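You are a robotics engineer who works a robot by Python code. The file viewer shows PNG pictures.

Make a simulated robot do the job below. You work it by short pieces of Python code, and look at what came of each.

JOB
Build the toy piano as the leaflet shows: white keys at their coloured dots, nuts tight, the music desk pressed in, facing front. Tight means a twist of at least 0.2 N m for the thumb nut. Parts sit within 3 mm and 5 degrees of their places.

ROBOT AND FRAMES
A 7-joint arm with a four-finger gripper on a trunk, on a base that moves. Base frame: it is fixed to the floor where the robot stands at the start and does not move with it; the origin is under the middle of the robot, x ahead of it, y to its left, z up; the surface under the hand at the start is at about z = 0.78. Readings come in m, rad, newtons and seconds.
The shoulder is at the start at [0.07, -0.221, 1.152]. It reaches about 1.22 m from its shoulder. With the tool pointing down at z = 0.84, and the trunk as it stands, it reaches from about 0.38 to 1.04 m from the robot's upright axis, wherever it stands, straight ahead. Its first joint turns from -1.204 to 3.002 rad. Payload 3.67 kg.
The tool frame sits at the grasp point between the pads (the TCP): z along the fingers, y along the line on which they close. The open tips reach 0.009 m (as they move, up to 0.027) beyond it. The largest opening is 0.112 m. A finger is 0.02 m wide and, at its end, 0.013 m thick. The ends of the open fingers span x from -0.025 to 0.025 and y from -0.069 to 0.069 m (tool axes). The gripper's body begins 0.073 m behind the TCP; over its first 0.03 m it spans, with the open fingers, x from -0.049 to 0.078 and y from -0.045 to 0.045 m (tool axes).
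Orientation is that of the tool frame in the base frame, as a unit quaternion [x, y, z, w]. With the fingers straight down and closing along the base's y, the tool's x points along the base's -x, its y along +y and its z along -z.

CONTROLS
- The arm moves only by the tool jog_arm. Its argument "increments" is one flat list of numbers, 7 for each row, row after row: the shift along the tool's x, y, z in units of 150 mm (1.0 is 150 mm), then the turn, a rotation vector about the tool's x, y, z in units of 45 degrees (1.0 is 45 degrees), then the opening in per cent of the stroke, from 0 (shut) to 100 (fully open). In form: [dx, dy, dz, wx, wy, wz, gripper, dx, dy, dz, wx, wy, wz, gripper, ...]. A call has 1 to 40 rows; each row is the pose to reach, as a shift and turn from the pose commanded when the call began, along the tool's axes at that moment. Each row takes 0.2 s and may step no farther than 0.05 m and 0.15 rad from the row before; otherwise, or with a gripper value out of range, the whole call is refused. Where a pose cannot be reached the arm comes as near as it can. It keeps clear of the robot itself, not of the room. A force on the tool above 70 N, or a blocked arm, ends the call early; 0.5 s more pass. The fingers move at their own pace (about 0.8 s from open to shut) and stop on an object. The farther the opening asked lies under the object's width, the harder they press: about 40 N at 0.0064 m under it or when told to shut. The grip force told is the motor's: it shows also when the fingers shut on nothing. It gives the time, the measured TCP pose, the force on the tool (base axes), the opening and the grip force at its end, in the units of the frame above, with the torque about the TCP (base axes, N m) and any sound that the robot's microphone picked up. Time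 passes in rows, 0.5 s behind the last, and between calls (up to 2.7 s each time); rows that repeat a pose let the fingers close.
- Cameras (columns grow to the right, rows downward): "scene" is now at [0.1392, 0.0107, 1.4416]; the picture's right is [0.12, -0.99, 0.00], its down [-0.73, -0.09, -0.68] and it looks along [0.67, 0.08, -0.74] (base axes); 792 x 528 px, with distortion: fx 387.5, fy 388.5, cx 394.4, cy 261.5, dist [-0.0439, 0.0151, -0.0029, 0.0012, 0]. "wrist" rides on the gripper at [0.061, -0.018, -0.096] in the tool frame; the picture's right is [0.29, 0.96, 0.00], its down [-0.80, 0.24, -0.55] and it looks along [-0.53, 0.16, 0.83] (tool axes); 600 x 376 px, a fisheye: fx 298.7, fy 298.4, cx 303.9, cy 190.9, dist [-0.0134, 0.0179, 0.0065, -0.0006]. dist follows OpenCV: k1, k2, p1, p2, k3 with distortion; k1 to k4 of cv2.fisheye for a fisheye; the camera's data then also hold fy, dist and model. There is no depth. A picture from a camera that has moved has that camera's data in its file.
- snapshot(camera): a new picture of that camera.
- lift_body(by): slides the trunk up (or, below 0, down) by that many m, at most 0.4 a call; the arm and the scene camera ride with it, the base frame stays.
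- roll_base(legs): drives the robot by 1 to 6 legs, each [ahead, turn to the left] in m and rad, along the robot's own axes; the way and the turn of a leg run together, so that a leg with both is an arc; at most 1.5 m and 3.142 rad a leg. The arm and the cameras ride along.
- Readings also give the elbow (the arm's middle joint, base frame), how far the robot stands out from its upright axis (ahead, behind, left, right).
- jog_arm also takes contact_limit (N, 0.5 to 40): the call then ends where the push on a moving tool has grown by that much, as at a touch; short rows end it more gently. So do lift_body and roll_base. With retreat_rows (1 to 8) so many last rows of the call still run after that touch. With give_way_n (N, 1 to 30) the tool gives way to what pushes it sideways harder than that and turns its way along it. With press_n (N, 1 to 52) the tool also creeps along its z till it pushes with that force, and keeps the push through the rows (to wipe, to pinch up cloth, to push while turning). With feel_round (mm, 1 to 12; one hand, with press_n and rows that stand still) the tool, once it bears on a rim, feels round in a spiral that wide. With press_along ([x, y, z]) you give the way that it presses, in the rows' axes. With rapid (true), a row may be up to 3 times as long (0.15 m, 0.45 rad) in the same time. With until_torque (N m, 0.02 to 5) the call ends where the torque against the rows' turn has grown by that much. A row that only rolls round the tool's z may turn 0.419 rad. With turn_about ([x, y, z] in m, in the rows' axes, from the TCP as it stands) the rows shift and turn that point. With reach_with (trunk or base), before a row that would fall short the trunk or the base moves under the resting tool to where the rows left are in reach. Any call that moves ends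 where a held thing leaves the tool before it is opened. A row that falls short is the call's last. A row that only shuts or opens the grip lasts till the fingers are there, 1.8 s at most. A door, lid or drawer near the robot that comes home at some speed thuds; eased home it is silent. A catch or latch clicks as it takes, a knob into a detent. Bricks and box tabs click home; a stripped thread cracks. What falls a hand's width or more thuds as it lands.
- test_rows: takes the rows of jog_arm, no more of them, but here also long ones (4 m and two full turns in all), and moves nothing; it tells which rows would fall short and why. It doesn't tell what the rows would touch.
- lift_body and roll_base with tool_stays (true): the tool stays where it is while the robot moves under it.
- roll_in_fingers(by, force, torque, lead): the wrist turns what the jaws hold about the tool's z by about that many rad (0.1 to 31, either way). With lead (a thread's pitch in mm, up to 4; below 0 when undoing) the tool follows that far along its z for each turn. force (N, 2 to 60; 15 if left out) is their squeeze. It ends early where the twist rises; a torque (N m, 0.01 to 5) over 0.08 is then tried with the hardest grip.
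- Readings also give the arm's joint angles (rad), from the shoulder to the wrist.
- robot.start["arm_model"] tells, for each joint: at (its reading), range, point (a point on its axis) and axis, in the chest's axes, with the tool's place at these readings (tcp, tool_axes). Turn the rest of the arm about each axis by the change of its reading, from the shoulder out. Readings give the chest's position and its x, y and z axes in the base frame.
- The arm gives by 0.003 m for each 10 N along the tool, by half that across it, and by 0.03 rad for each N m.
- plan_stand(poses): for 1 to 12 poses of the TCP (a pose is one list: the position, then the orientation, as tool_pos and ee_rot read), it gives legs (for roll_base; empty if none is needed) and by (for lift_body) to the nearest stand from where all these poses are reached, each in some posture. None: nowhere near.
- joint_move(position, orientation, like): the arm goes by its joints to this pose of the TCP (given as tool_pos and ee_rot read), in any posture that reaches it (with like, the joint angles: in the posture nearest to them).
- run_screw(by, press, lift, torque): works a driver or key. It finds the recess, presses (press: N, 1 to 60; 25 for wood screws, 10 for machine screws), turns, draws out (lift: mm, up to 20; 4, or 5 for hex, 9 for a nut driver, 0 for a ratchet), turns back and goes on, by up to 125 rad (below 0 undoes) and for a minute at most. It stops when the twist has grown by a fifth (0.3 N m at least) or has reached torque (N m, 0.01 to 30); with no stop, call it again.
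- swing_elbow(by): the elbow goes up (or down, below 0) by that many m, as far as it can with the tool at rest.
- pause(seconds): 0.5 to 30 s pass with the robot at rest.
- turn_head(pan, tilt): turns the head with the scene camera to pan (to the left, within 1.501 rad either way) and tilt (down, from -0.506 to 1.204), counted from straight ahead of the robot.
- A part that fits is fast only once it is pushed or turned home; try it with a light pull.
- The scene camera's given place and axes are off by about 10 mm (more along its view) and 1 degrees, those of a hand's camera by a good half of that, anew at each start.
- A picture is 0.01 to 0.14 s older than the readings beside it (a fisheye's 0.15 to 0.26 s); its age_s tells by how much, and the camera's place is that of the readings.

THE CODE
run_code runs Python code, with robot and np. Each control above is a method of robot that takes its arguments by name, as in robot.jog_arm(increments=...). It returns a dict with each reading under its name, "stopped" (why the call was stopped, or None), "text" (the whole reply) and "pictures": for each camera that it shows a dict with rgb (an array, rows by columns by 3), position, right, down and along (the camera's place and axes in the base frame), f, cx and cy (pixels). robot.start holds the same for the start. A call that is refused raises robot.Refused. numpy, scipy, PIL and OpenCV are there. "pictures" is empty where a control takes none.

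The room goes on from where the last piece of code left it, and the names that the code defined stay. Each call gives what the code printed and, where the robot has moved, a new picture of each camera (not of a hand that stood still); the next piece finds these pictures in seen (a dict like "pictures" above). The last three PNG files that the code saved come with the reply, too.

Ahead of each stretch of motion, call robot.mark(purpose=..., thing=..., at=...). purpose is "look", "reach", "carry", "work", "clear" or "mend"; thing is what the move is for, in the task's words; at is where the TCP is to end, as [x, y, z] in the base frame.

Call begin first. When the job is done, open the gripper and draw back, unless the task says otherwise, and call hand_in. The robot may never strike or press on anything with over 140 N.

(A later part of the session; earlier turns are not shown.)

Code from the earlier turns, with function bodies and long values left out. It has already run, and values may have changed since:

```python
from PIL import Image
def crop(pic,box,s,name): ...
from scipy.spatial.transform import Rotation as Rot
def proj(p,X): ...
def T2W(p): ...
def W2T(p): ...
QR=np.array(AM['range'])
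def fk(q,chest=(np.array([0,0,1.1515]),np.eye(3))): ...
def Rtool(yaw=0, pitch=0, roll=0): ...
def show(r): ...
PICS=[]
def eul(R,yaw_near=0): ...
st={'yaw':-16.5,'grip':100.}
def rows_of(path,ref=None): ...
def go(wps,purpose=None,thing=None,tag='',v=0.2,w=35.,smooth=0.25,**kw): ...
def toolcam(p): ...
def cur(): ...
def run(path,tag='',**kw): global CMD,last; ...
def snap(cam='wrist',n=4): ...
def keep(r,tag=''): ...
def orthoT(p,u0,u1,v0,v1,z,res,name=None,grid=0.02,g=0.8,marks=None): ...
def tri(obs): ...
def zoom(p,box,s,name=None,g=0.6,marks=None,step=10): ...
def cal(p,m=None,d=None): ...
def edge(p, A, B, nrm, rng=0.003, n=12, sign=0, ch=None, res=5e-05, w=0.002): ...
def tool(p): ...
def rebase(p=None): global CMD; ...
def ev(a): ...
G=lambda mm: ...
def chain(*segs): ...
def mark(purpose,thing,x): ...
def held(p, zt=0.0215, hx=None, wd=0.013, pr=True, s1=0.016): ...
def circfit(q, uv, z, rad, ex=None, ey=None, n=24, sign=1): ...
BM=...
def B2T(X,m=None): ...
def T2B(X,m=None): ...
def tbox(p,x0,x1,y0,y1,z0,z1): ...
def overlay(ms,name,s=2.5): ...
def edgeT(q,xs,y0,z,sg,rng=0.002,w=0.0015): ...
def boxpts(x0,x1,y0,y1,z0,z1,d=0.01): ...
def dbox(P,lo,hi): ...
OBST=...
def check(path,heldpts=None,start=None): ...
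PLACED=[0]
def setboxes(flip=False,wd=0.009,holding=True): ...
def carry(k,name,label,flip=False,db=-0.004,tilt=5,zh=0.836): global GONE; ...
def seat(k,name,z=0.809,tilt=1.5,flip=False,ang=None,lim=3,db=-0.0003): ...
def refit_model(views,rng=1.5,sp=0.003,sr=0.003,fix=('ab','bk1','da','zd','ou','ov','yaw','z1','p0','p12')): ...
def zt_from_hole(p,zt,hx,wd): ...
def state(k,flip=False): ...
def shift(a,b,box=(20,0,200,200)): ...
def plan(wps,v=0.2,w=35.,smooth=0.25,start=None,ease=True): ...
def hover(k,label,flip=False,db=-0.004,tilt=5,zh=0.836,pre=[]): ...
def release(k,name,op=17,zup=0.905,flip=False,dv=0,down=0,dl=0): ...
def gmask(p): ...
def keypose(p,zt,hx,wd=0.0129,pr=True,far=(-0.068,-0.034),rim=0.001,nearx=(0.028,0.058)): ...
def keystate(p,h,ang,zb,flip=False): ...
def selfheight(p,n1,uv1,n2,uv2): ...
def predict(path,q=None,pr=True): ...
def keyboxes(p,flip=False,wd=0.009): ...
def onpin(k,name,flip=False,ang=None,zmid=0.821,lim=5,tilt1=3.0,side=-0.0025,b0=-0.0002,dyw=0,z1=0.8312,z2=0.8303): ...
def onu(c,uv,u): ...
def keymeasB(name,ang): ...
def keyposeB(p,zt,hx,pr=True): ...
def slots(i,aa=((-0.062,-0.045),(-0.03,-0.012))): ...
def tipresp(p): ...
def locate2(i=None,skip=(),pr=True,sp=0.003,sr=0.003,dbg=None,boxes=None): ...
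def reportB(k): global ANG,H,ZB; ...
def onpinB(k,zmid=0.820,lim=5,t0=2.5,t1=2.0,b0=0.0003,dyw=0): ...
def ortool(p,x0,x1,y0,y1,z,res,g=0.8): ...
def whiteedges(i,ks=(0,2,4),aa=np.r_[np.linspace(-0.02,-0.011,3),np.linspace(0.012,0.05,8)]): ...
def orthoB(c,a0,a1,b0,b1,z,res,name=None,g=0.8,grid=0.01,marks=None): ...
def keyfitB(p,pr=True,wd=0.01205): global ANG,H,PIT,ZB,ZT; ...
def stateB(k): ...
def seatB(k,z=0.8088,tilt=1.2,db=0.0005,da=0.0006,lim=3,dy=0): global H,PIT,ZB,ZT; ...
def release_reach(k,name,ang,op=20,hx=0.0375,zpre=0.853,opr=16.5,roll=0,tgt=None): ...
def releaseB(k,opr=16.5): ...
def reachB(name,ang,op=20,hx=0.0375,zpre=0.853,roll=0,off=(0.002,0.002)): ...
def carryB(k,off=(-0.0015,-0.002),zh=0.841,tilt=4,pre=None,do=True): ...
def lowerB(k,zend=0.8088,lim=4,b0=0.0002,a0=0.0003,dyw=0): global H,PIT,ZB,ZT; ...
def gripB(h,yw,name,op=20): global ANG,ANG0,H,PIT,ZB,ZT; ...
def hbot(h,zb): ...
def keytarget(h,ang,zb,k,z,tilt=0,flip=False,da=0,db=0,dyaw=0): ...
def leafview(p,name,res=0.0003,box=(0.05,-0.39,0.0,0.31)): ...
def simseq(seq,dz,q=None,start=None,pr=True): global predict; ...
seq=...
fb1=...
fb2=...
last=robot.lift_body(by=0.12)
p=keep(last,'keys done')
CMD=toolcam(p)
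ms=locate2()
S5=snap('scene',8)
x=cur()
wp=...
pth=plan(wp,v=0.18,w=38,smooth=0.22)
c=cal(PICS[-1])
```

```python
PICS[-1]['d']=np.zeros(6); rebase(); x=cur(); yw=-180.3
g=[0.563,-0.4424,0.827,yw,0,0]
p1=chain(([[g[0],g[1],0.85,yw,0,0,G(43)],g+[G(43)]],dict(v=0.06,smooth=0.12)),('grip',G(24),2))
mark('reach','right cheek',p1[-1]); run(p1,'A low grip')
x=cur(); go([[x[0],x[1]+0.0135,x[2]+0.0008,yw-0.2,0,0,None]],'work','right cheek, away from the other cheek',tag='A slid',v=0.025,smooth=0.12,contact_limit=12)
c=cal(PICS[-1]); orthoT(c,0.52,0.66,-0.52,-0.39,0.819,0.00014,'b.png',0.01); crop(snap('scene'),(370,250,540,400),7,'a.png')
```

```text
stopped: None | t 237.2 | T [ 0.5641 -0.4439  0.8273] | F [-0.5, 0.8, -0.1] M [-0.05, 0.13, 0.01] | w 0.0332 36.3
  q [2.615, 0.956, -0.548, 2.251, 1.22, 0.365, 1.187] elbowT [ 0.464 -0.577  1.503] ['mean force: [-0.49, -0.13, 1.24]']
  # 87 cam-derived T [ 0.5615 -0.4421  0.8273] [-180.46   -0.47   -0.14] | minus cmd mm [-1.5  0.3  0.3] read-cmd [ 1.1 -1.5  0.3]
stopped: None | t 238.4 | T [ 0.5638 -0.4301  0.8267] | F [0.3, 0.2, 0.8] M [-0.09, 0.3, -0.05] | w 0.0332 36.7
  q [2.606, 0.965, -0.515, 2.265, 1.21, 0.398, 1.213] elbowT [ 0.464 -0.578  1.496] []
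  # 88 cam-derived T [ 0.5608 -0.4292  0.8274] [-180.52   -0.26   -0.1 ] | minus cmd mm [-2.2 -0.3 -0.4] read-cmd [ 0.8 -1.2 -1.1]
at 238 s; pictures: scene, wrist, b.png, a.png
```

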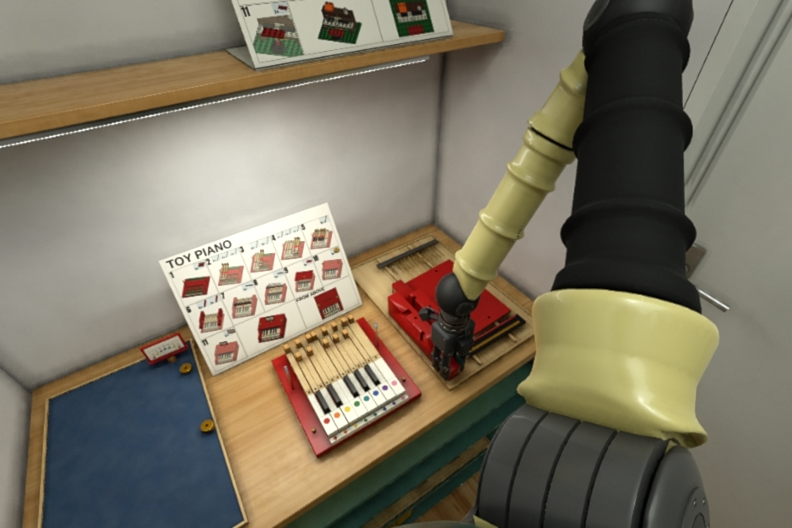

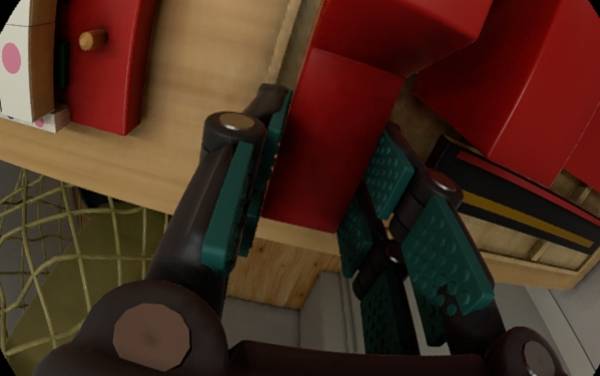

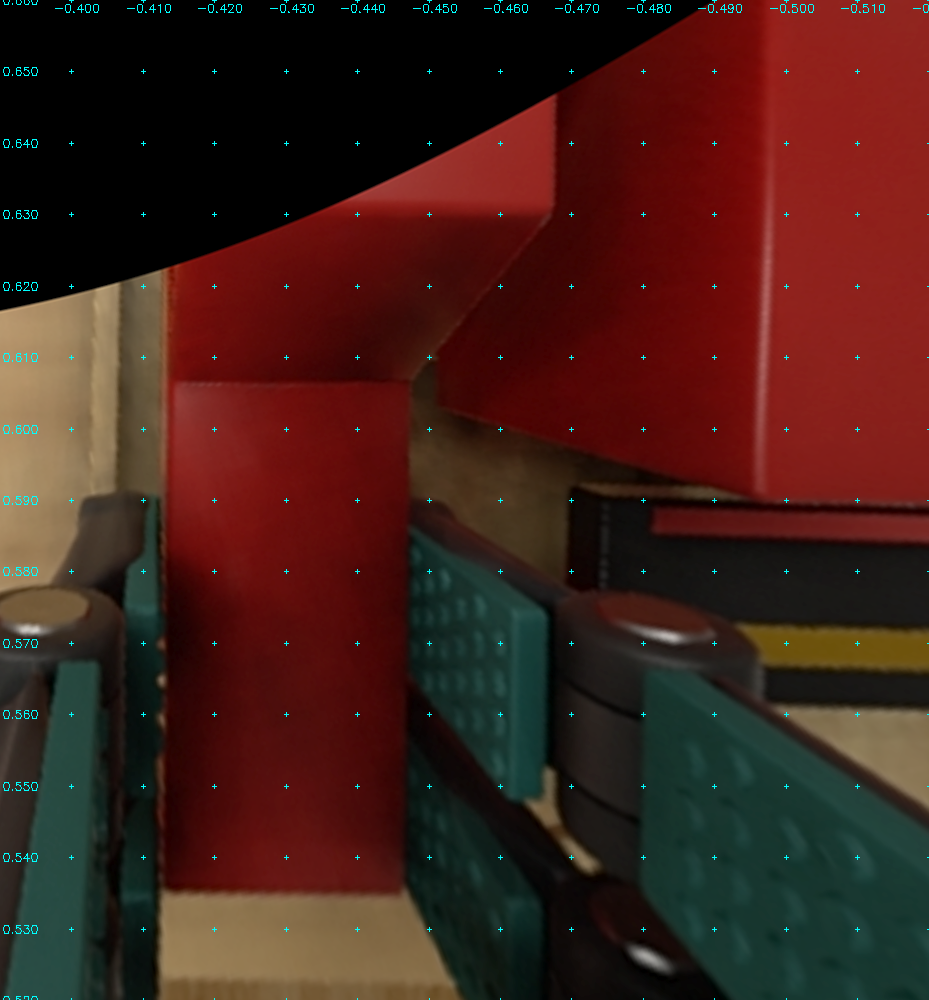

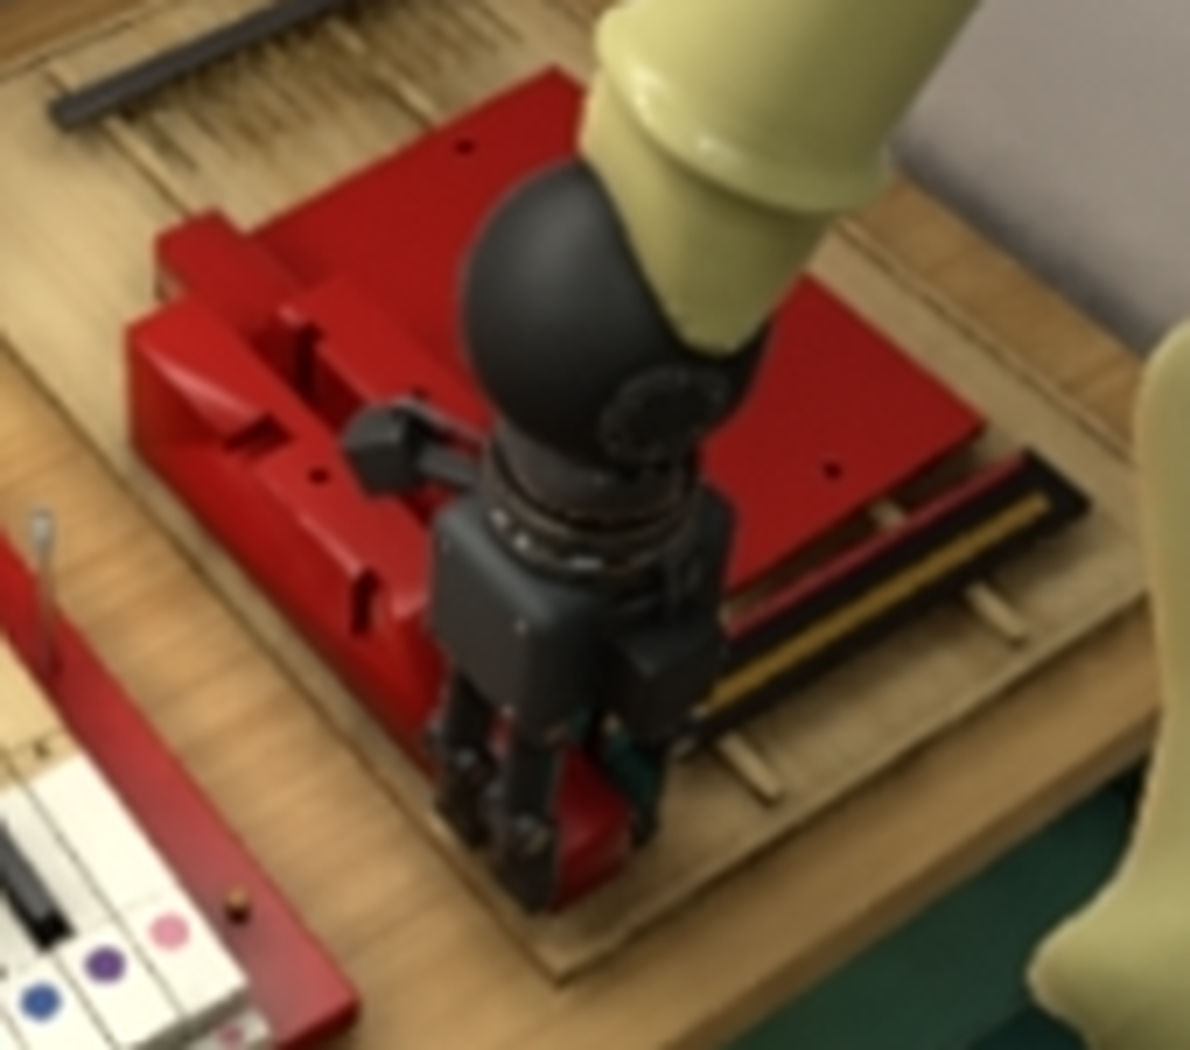

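```python
x=cur(); op=41
pth=chain(('grip',G(op),1),([[x[0],x[1],0.872,None,0,0,G(op)],[x[0]+0.03,x[1]-0.0004,0.893,None,0,0,G(op)],[0.683,x[1]-0.0012,0.89,-180.6,0,0,G(op)]],dict(v=0.14,smooth=0.2)))
OBST.pop('cheekAt'); check(pth); predict(pth); mark('reach','right cheek',pth[-1]); run(pth,'A mid pre')
c=cal(PICS[-1]); zoom(PICS[-1],(0,0,600,376),2.5,'a.png',0.7,None,0); orthoT(c,0.61,0.76,-0.52,-0.39,0.853,0.00014,'b.png',0.01);
```

```text
rows 10 clearance mm: {'hand-cheekB': (6, 4.0)}
elbow end [ 0.478 -0.547  1.531] min v -0.577 max u 0.478 q end [ 2.61  0.88 -0.36  2.08  1.86  0.48  0.67] limit margin [0.31 1.18 2.01 0.22 1.   1.52 1.8 ]
stopped: None | t 240.9 | T [ 0.6824 -0.4319  0.8903] | F [-0.8, 0.3, 0.3] M [0.01, -0.01, -0.01] | w 0.0408 0.0
  q [2.615, 0.88, -0.363, 2.087, 1.848, 0.48, 0.681] elbowT [ 0.478 -0.546  1.529] []
  # 89 cam-derived T [ 0.681  -0.4286  0.889 ] [-180.52   -0.19   -0.08] | minus cmd mm [-2.   1.5 -1. ] read-cmd [-0.6 -1.8  0.3]
at 241 s; pictures: scene, wrist, a.png, b.png
```

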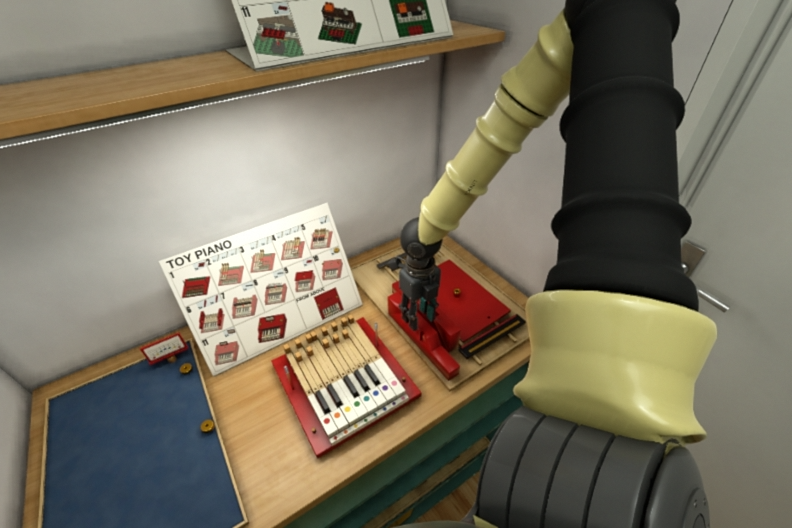

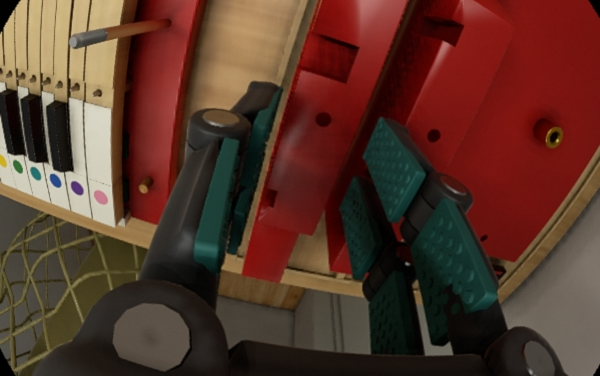

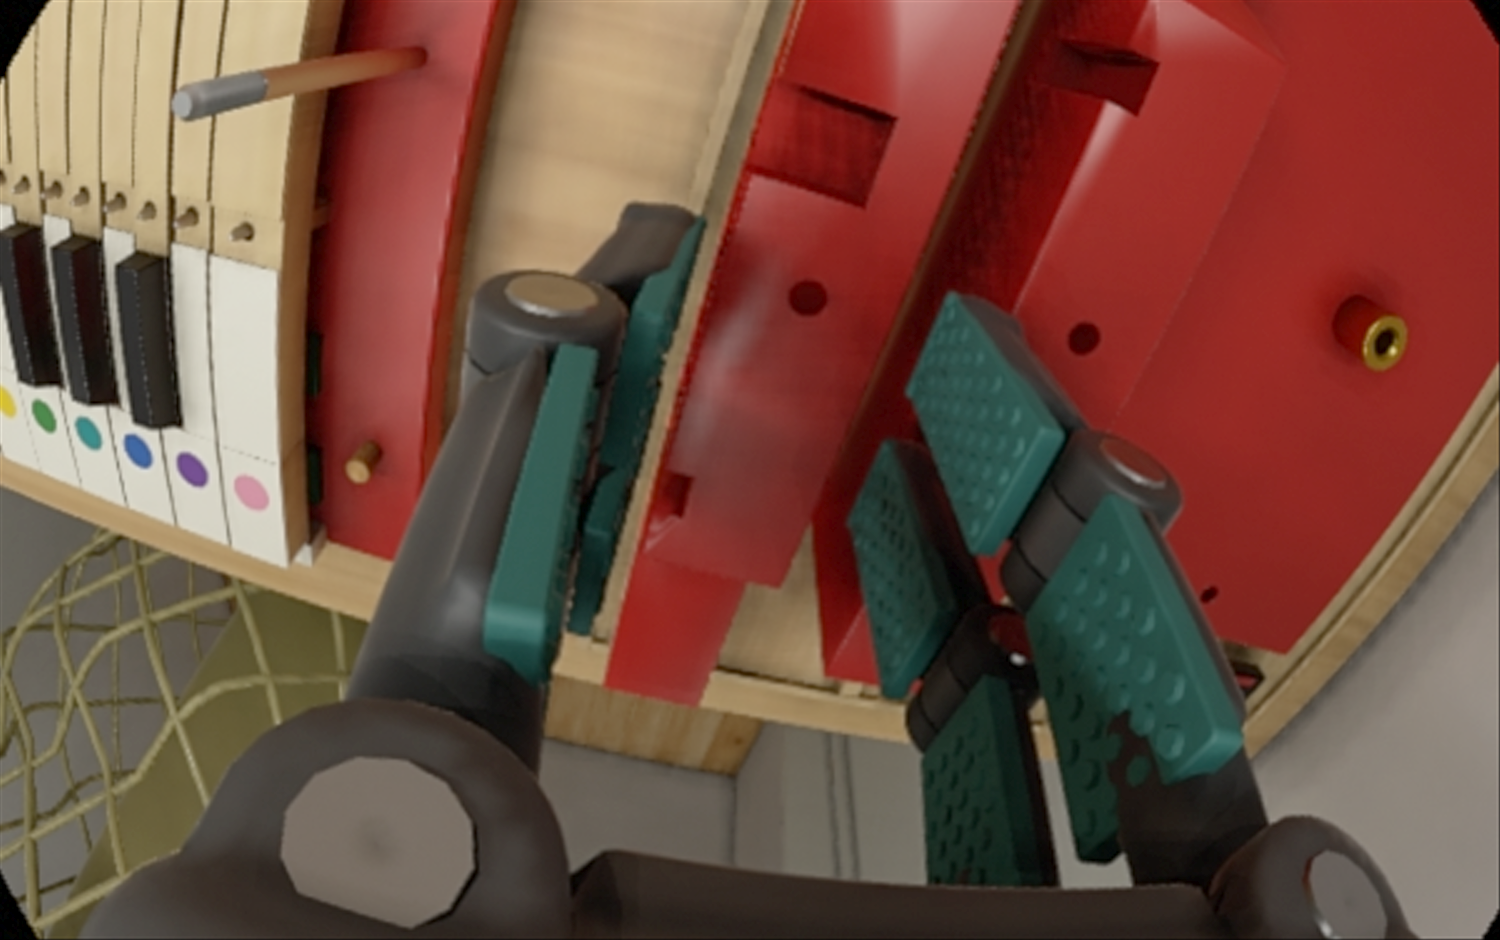

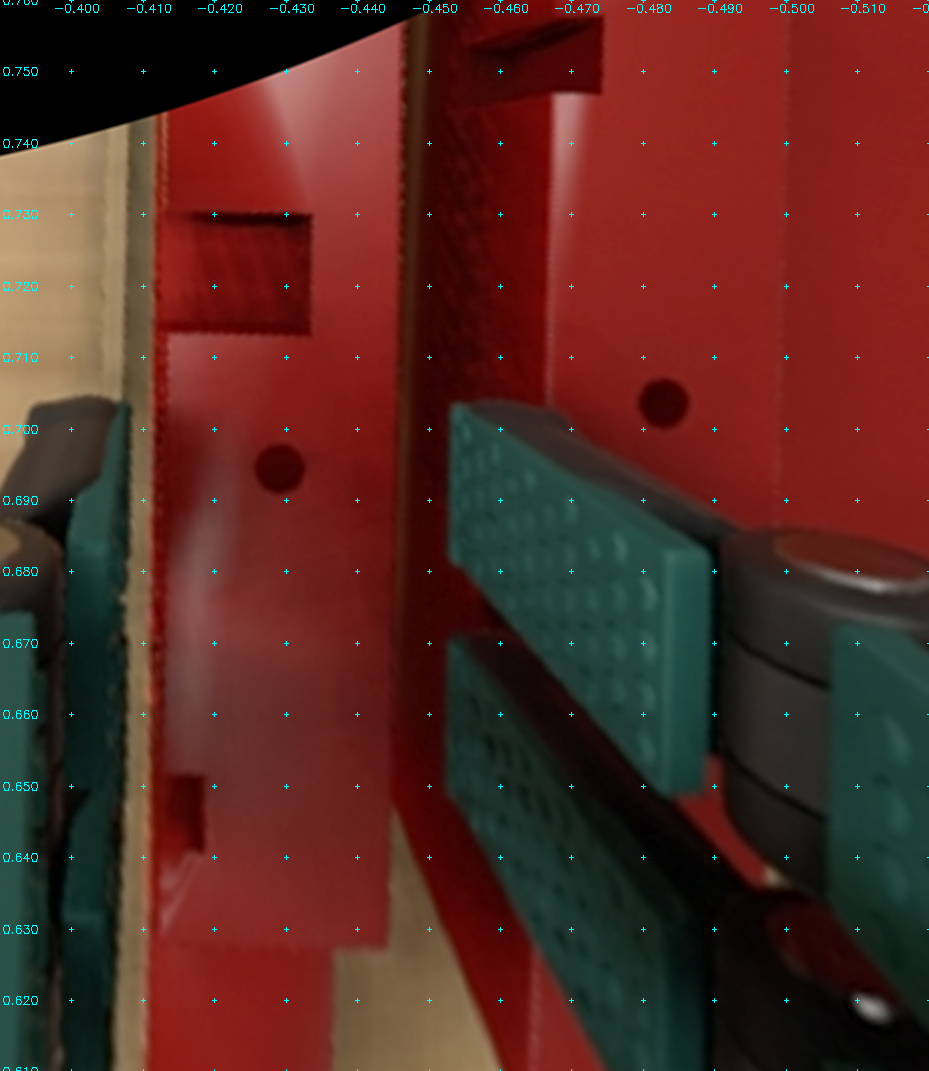

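```python
p=PICS[-1]; p['d']=np.zeros(6); c=cal(p)
cc,r,e=circfit(c,proj(c,T2W([0.6945,-0.4291,0.853]))[0],0.853,0.0035); hA=W2T(cc); print(hA,r,e)
P,S_=edge(c,[0.632,-0.4445,0.853],[0.745,-0.4462,0.853],[0,1,0],0.0012,20,0); f_=np.polyfit(P[:,0]-hA[0],P[:,1]-hA[1],1); print(np.degrees(f_[0]),f_[1],np.std(np.polyval(f_,P[:,0]-hA[0])-P[:,1]+hA[1]))
cc,r,e=circfit(c,proj(c,T2W([0.7035,-0.4828,0.853]))[0],0.853,0.0035); hB=W2T(cc); print(hB,r,e)
rebase(); yw=-180+np.degrees(f_[0]); g=list(hA[:2]+0.012*ev(yw)[:2])+[0.857,yw,0,0]
p1=chain(([[g[0],g[1],0.883,yw,0,0,G(41)],g+[G(41)]],dict(v=0.05,smooth=0.12)),('grip',G(24),2))
mark('reach','right cheek',p1[-1]); run(p1,'A grip')
Image.fromarray(ortool(PICS[-1],-0.07,0.07,-0.04,0.04,0.004,0.00012,0.7)).save('a.png')
```

```text
[ 0.6944 -0.4291  0.853 ] 0.0034992781264660184 0.05318902288972021
-0.6754527736529398 -0.016329530474060445 0.000603038281681126
[ 0.7035 -0.4829  0.853 ] 0.0035216799816443953 0.03638694380306219
stopped: None | t 242.9 | T [ 0.6852 -0.4313  0.8584] | F [1.2, -0.3, -0.2] M [0.04, -0.07, 0.01] | w 0.033 35.6
  q [2.522, 0.888, -0.325, 2.059, 1.796, 0.436, 0.728] elbowT [ 0.499 -0.541  1.513] ['mean force: [0.56, -0.31, 0.7]']
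  # 90 cam-derived T [ 0.683  -0.4303  0.8582] [-180.57   -0.16   -0.12] | minus cmd mm [ 0.6 -1.3  1.2] read-cmd [ 2.8 -2.3  1.4]
at 243 s; pictures: scene, wrist, a.png
```

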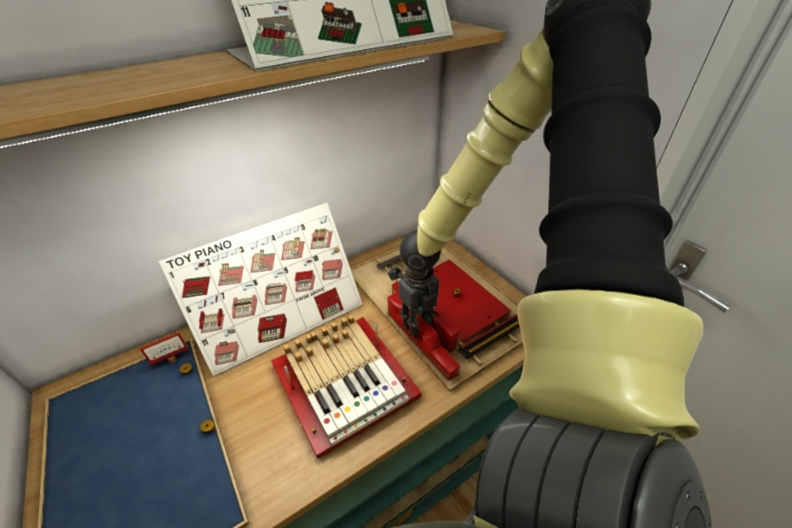

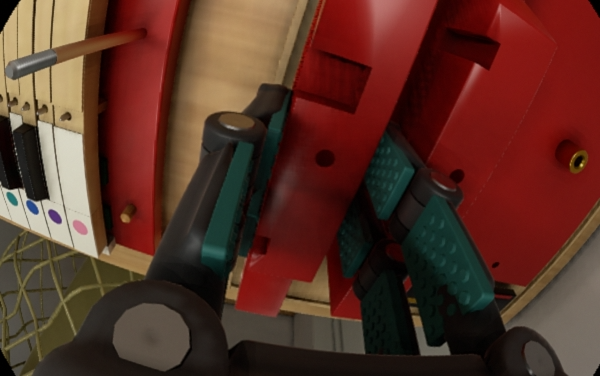

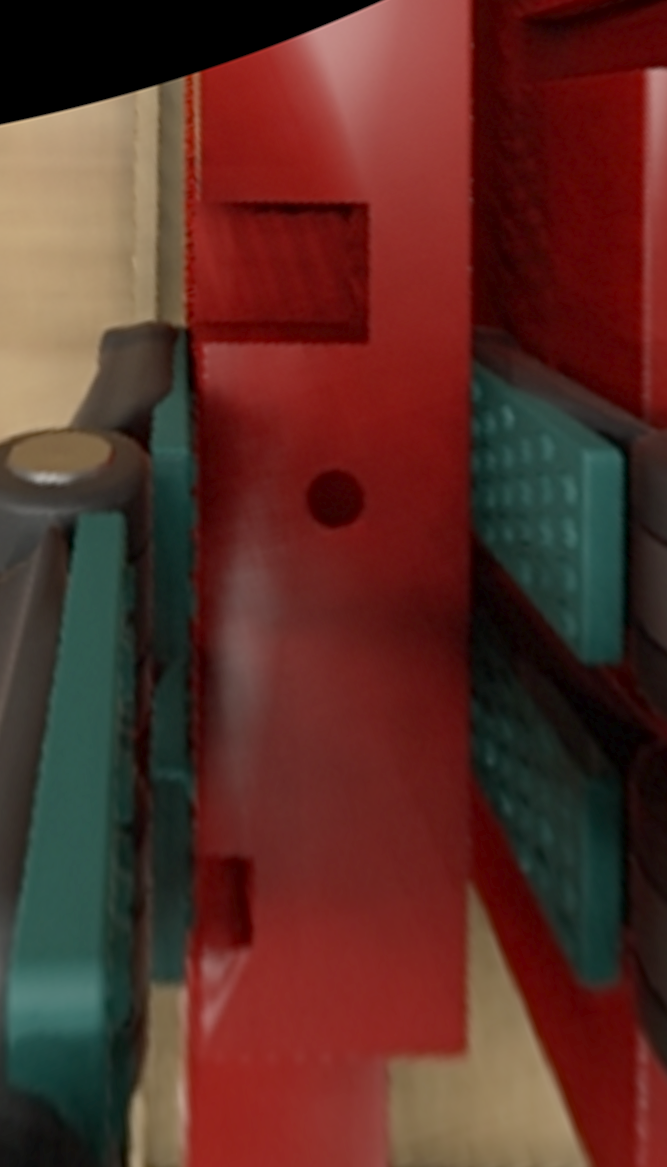

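```python
for i in(89,90):
    PICS[i]['placed']=list(PLACED); PICS[i]['holding']=False; PICS[i]['boxes']=lambda p:keyboxes(p,True,0.009); ms=locate2(i); overlay(ms,'ab'[i-89]+'.png')
def rodtop(i,side):
    p=PICS[i]; c=cal(p); X=T2W(B2T([BM['ra'],side*BM['rb'],0.885])); uv=proj(c,X)[0]; return uv
tiles=[]
for i in(49,58,75,80,83,85,89,90):
    uv=rodtop(i,-1); x0,y0=int(uv[0])-14,int(uv[1])-14; print(i,uv.round(1),x0,y0); tiles.append(zoom(PICS[i],(x0,y0,x0+28,y0+28),14,None,0.9,[uv],5))
Image.fromarray(np.vstack([np.hstack(tiles[:4]),np.hstack(tiles[4:])])).save('c.png')
```

```text
located2: edges 32 tips [np.int64(6), np.int64(7), np.int64(8), np.int64(9), np.int64(10), np.int64(11), np.int64(12)] mad 0.29 tip res [0.6 0.4 0.3 0.6 1.7 0.3 0.4] 
  true [ 0.6832 -0.4354  0.8905] [-180.53   -0.11   -0.12] d [ 2.2 -6.8  1.5] [-0.04  0.07 -0.01] true-cmd [ 0.8 -6.4 33.5]
located2: edges 33 tips [np.int64(9), np.int64(10), np.int64(11), np.int64(12)] mad 0.28 tip res [0.4 0.1 0.3 0.3] 
  true [ 0.6866 -0.4355  0.8588] [-180.54   -0.4    -0.09] d [ 3.5 -5.3  0.6] [ 0.04 -0.25  0.03] true-cmd [ 4.2 -6.6  1.8]
49 [190.4 180.2] 176 166
58 [447.4   2.8] 433 -12
75 [581.2  91.5] 567 77
80 [558.7  66.7] 544 52
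83 [542.6  40. ] 528 25
85 [448.7  30. ] 434 16
89 [70.3 42.1] 56 28
90 [ 6.1 72. ] -8 57
at 243 s; pictures: a.png, b.png, c.png
```

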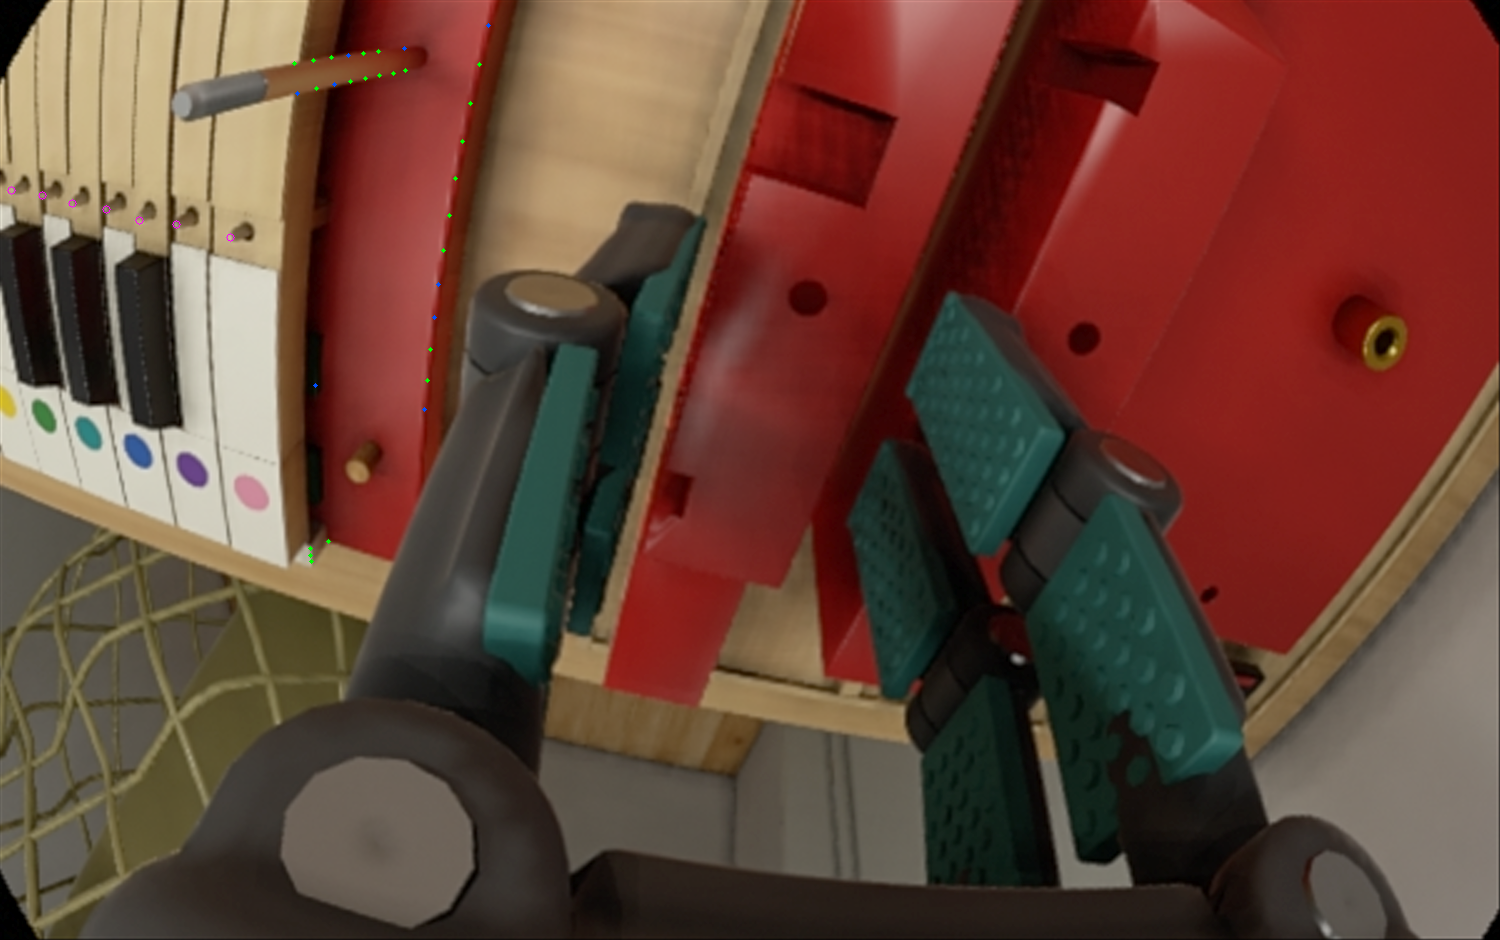

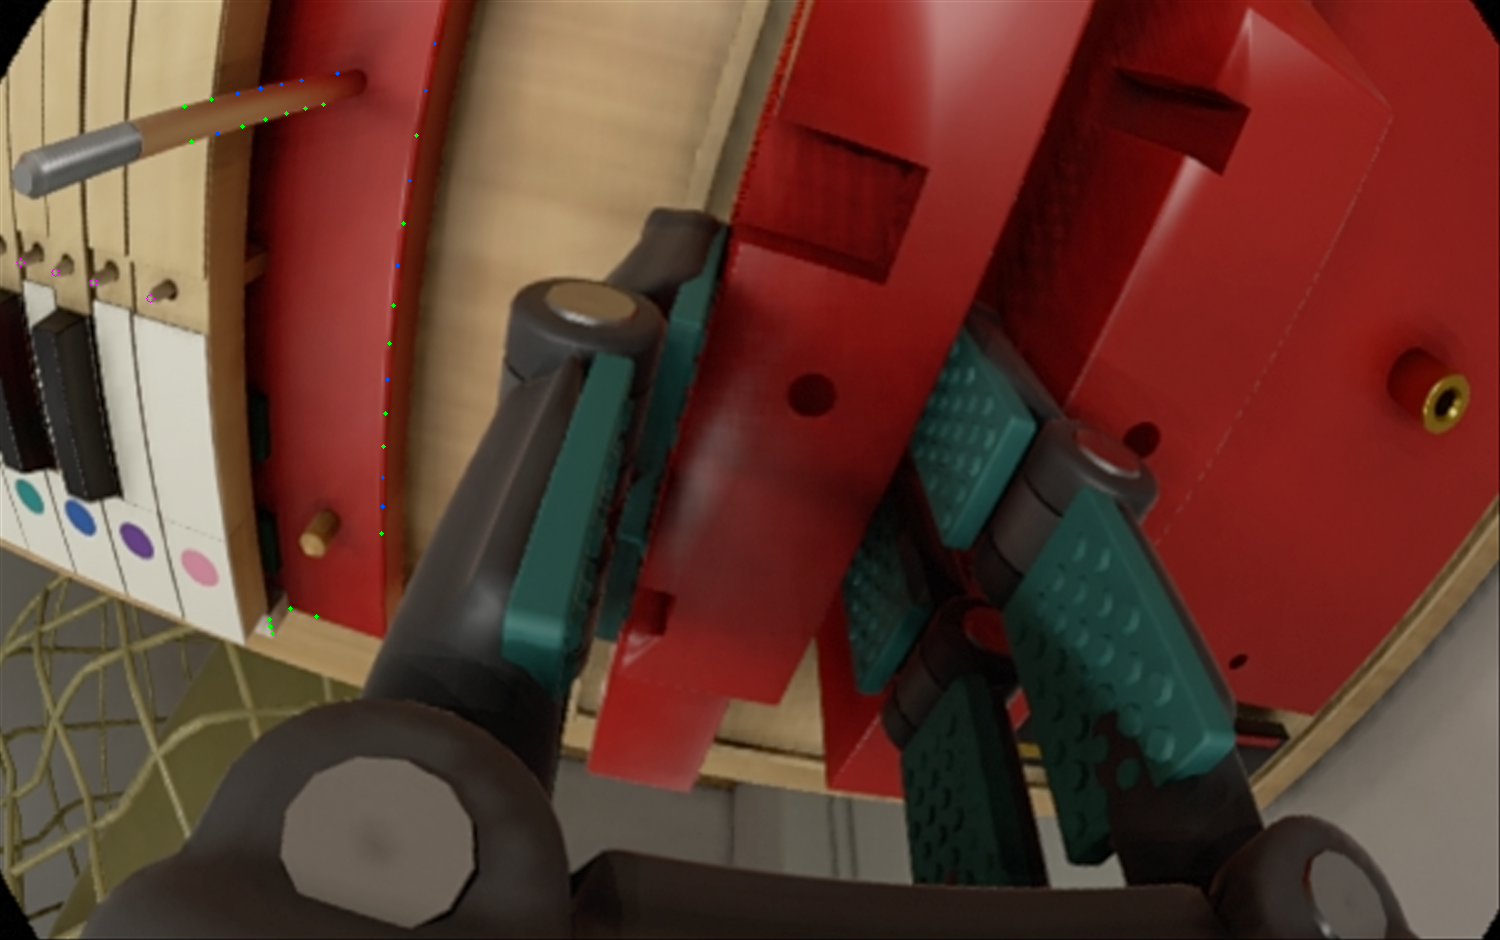

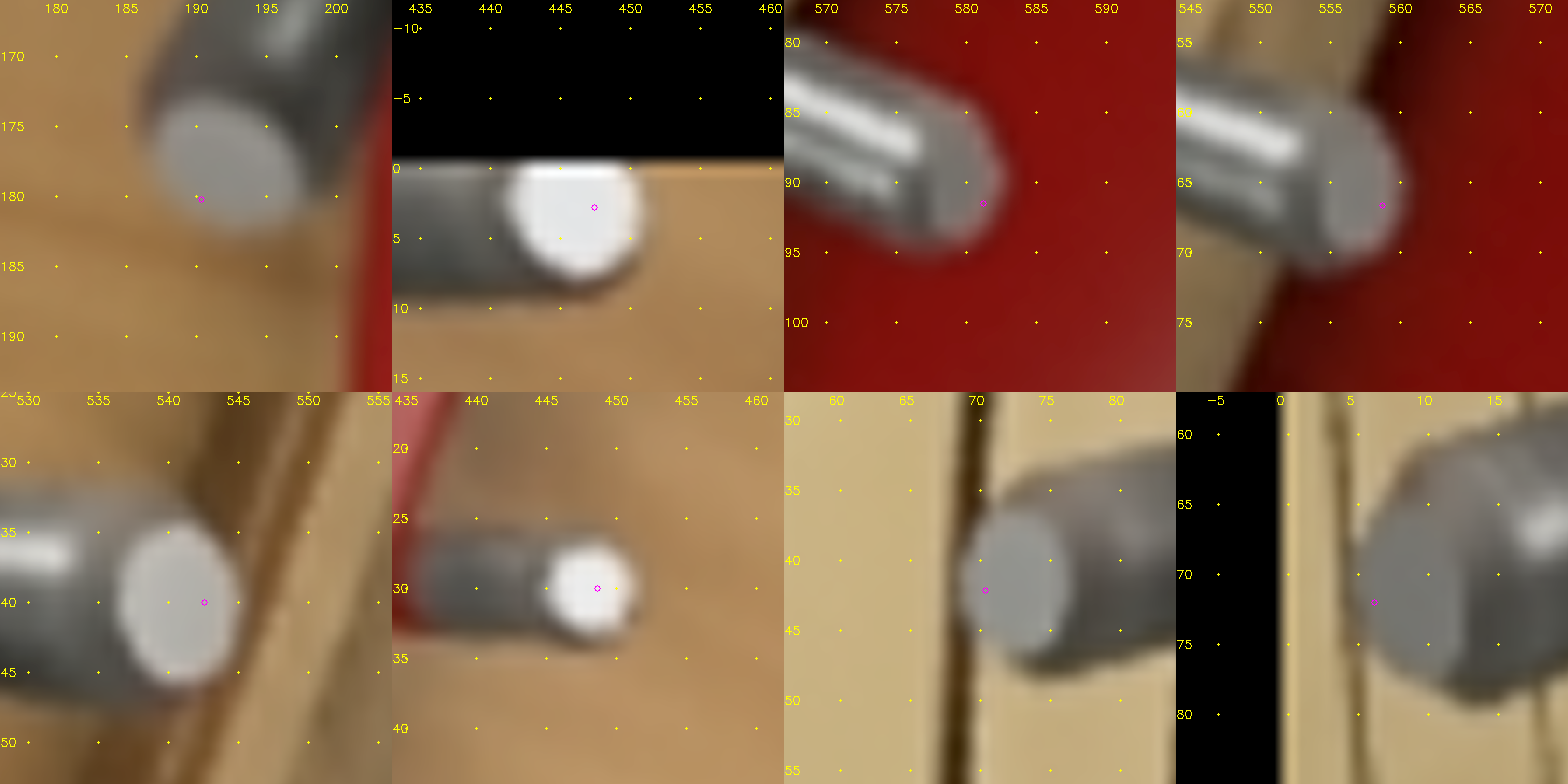

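```python
RT_obs={49:(192.4,177.8),58:(446.1,3.0),75:(579.8,89.8),80:(557.3,65.6),83:(540.7,40.2),85:(448.2,30.0),89:(72.7,41.5),90:(8.7,71.9)}
X,r=tri([(cal(PICS[i]),uv) for i,uv in RT_obs.items()]); print('rod top',T2B(W2T(X)),r)
# dowel tops
tiles=[]
for i,side in((58,-1),(86,-1),(89,-1),(90,-1),(58,1),(70,1),(75,1),(85,1)):
    c=cal(PICS[i]); uv=proj(c,T2W(B2T([-0.075,side*0.1148,0.806])))[0]; x0,y0=int(uv[0])-14,int(uv[1])-14; print(i,uv.round(1)); tiles.append(zoom(PICS[i],(x0,y0,x0+28,y0+28),14,None,0.8,[uv],5))
Image.fromarray(np.vstack([np.hstack(tiles[:4]),np.hstack(tiles[4:])])).save('c.png')
ob=[]
for i,uv in((58,(584,120.8)),(85,(564,115.3)),(89,(433.5,135.3))):
    c=cal(PICS[i]); cc,r,e=circfit(c,uv,0.853,0.0035); ob.append((c,proj(c,cc)[0])); print(i,W2T(cc),r)
X,r=tri(ob); print('B hole',W2T(X),r)
for zt in(0.004,0.005,0.006):
    q=held(PICS[90]); h,r,e=circfit(q,proj(q,[0.0102,0.0002,0.004])[0],zt,0.0035); E=edgeT(q,np.linspace(0.03,0.062,8),0.0166,zt,1,0.001); E2=edgeT(q,np.linspace(-0.052,-0.036,5),0.0166,zt,1,0.001); print(zt,h,r,(E[:,1]*1e3).round(2),(E2[:,1]*1e3).round(2))
```

```text
rod top [ 0.0459 -0.1148  0.8838] [array([-0.9,  0.5]), array([-0. , -0.3]), array([-0.2,  0.9]), array([-0.3,  0.4]), array([-0.2, -0.5]), array([-0.2, -0.1]), array([-0.3,  0. ]), array([ 0.4, -1.1])]
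58 [334.4 163.2]
86 [110.5  21.8]
89 [142.7 186. ]
90 [124.5 215.1]
58 [ 67.1 100.6]
70 [204.5 130.9]
75 [152.2 115.4]
85 [161.8  79.3]
58 [ 0.7051 -0.488   0.853 ] 0.0034781855234514783
85 [ 0.7052 -0.4876  0.853 ] 0.0033723611510125995
89 [ 0.7053 -0.4906  0.853 ] 0.0035706446250353147
B hole [ 0.7052 -0.4914  0.8503] [array([-0.3,  0.1]), array([0.6, 0.7]), array([-0.8, -1.5])]
0.004 [0.0102 0.0002 0.004 ] 0.003511919815950558 [16.4  16.4  16.4  16.4  16.4  16.4  16.45 16.4 ] [16.1  16.05 16.1  16.1  17.  ]
0.005 [0.0097 0.0004 0.005 ] 0.0035498310304723875 [16.8  16.8  16.8  16.8  16.8  16.8  16.85 16.8 ] [16.5  16.4  16.5  16.5  17.15]
0.006 [0.0092 0.0006 0.006 ] 0.003579834197587832 [17.2  17.2  17.15 17.2  17.2  17.2  17.25 17.2 ] [16.9  16.85 16.9  16.85 17.15]
at 243 s; pictures: c.png
```

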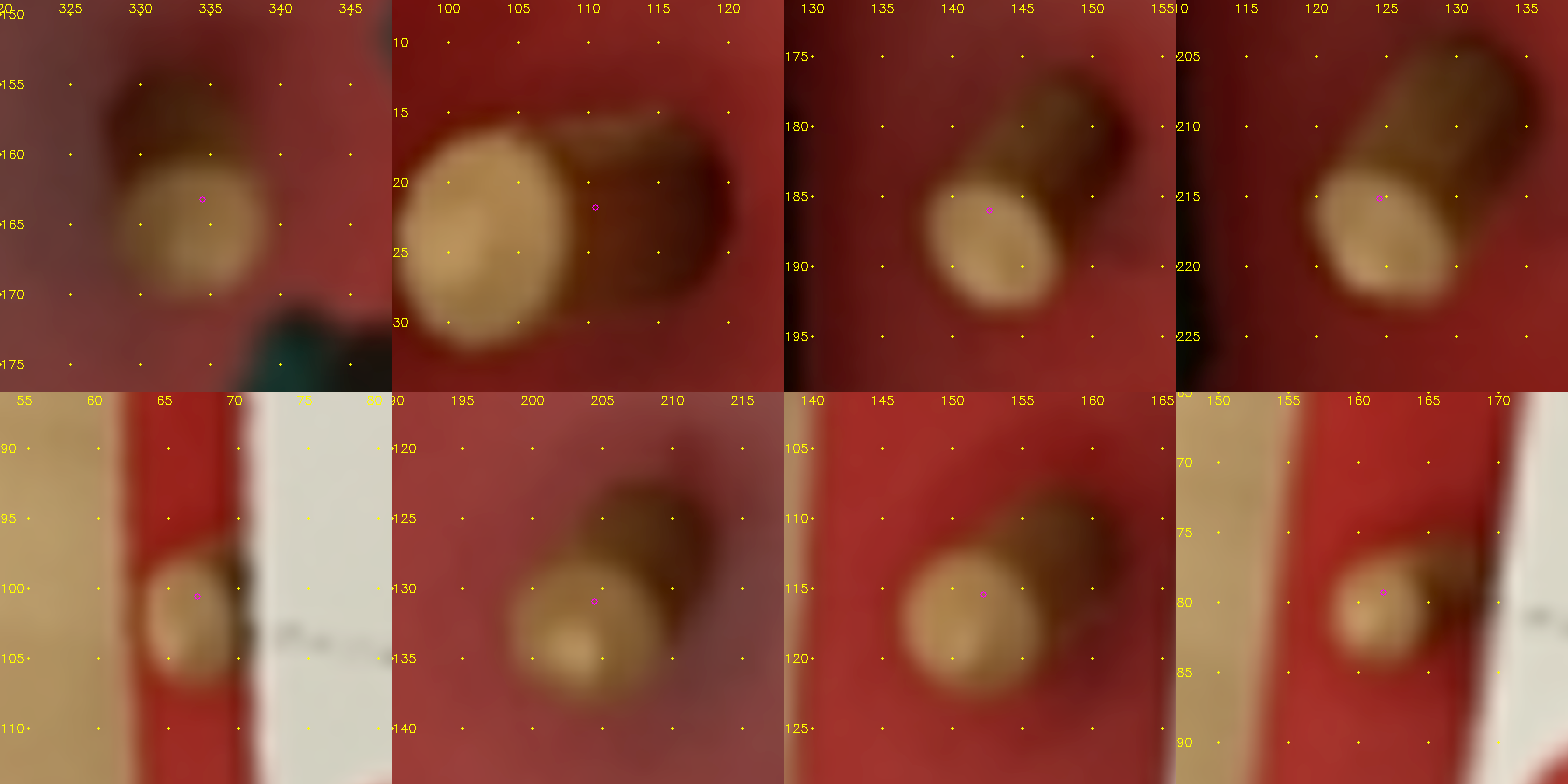

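```python
CH=dict(h=np.array([0.0101,0.0002,0.0042]),ang=0.15,pit=-0.2,ht=0.068)
ROD=np.array([0.0459,0.1148,0.8838])
def chbot(): return CH['h']+CH['ht']*np.array([np.sin(np.radians(CH['pit'])),0,1.])
def chtarget(side,zb,flip,da=0,db=0,dyaw=0,dp=0,dr=0):
    yaw=np.degrees(BM['yaw'])+CH['ang']+dyaw+(-180 if flip else 0); R=Rtool(yaw,CH['pit']+dp,dr)
    t=T2W(B2T([ROD[0]+da,side*ROD[1]+db,zb]))-R@chbot(); return list(W2T(t))+[yaw,CH['pit']+dp,dr]
def chstate(side,flip,p=None):
    t,R=tool(PICS[-1] if p is None else p); Hb=T2B(W2T(t+R@chbot())); Ht=T2B(W2T(t+R@CH['h'])); e=eul(R,st['yaw']); ya=e[0]-(np.degrees(BM['yaw'])+CH['ang']+(-180 if flip else 0))
    o=np.array([ROD[0],side*ROD[1]]); print('>> hole bottom off rod',((Hb[:2]-o)*1e3).round(2),'top',((Ht[:2]-o)*1e3).round(2),'z bottom %.4f yaw %.2f pitch %.2f roll %.2f'%(Hb[2],ya,e[1]-CH['pit'],e[2]),'dowel off %.2f'%((Hb[1]-o[1]-0.122*np.radians(ya))*1e3))
    return Hb[:2]-o,Hb[2],ya,e[1]-CH['pit'],e[2]
CPTS=np.vstack([boxpts(-0.058,0.115,-0.017,0.017,0.004,0.072),boxpts(-0.147,-0.058,-0.017,0.017,0.038,0.072)])
PICS[90]['d']=np.r_[T2W([0.002,-0.003,0]),0,0,0]; rebase(); x=cur(); tg=chtarget(-1,0.891,True)
wp=[[x[0],x[1],0.90,x[3],0,0,None,0.1],[x[0]+0.006,x[1]+0.02,0.962,x[3]-0.3,0,0,None],[tg[0],tg[1],0.975,tg[3],tg[4],0,None],tg+[None,0.06]]
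pth=plan(wp,v=0.15,w=38,smooth=0.25); check(pth,CPTS); predict(pth); print(tg)
```

```text
rows 11 clearance mm: {'hand-cheekB': (10, 0.0), 'held-rodR': (5, 11.0), 'held-cheekB': (17, 0.0)}
elbow end [ 0.488 -0.491  1.583] min v -0.550 max u 0.495 q end [ 2.63  0.75 -0.19  2.15  1.97  0.56  0.8 ] limit margin [0.22 1.15 2.2  0.36 0.88 1.41 2.2 ]
[np.float64(0.7067141743429188), np.float64(-0.33062959191421265), np.float64(0.9631651331096153), np.float64(-182.15255768306517), -0.2, 0]
at 243 s; pictures: none, as the robot has not moved
```

```python
mark('carry','right cheek',pth[-1]); run(pth,'A hover')
def chboxes(p): return keyboxes(p,True,0.009)+[tbox(p,-0.06,0.12,-0.018,0.018,0.003,0.073),tbox(p,-0.15,-0.05,-0.018,0.018,0.037,0.073)]
def chlocate(flip=True):
    p=PICS[-1]; p['placed']=list(PLACED); p['holding']=False; p['boxes']=chboxes; ms=locate2(boxes=chboxes(p)[-2:]); overlay(ms,'a.png'); return ms
def chhole(p=None):
    q=held(PICS[-1] if p is None else p); zt=CH['h'][2]; h,r,e=circfit(q,proj(q,CH['h'])[0],zt,0.0035); E=edgeT(q,np.linspace(0.03,0.062,6),0.0166,zt,1,0.001); E2=edgeT(q,np.linspace(-0.052,-0.04,4),0.0164,zt,1,0.001); print('hole',(h*1e3).round(2),'r %.2f'%(r*1e3),(E[:,1]*1e3).round(2),(E2[:,1]*1e3).round(2)); return h
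ms=chlocate(); chhole(); chstate(-1,True); print(W2T(last['force']),W2T(last['moment'])); crop(snap('scene'),(310,270,470,430),7,'b.png')
```

```text
stopped: None | t 245.2 | T [ 0.7075 -0.3291  0.9637] | F [-0.5, 0.4, -3.4] M [0.04, 0.02, 0.0] | w 0.033 35.4
  q [2.632, 0.747, -0.185, 2.15, 1.983, 0.567, 0.791] elbowT [ 0.486 -0.491  1.584] []
  # 91 cam-derived T [ 0.7048 -0.3291  0.9641] [-182.17    0.16    0.18] | minus cmd mm [-1.9  1.5  1. ] read-cmd [0.8 1.5 0.5]
located2: edges 32 tips [np.int64(0), np.int64(1), np.int64(2), np.int64(3), np.int64(4), np.int64(5), np.int64(8), np.int64(9)] mad 0.12 tip res [0.2 0.7 0.4 1.3 0.6 0.6 0.1 0.6] 
  true [ 0.7089 -0.332   0.9664] [-182.14    0.1     0.37] d [ 4.1 -2.9  2.3] [ 0.18 -0.07  0.03] true-cmd [ 2.2 -1.4  3.2]
hole [10.07  0.25  4.2 ] r 3.52 [16.4  16.5  16.55 16.55 16.65 16.7 ] [16.2  16.25 16.25 16.25]
>> hole bottom off rod [ 1.85 -0.82] top [ 2.2  -1.26] z bottom 0.8942 yaw 0.01 pitch 0.30 roll 0.37 dowel off -0.84
[-0.3658  0.5255 -3.4   ] [0.044  0.0078 0.    ]
at 245 s; pictures: scene, wrist, a.png, b.png
```

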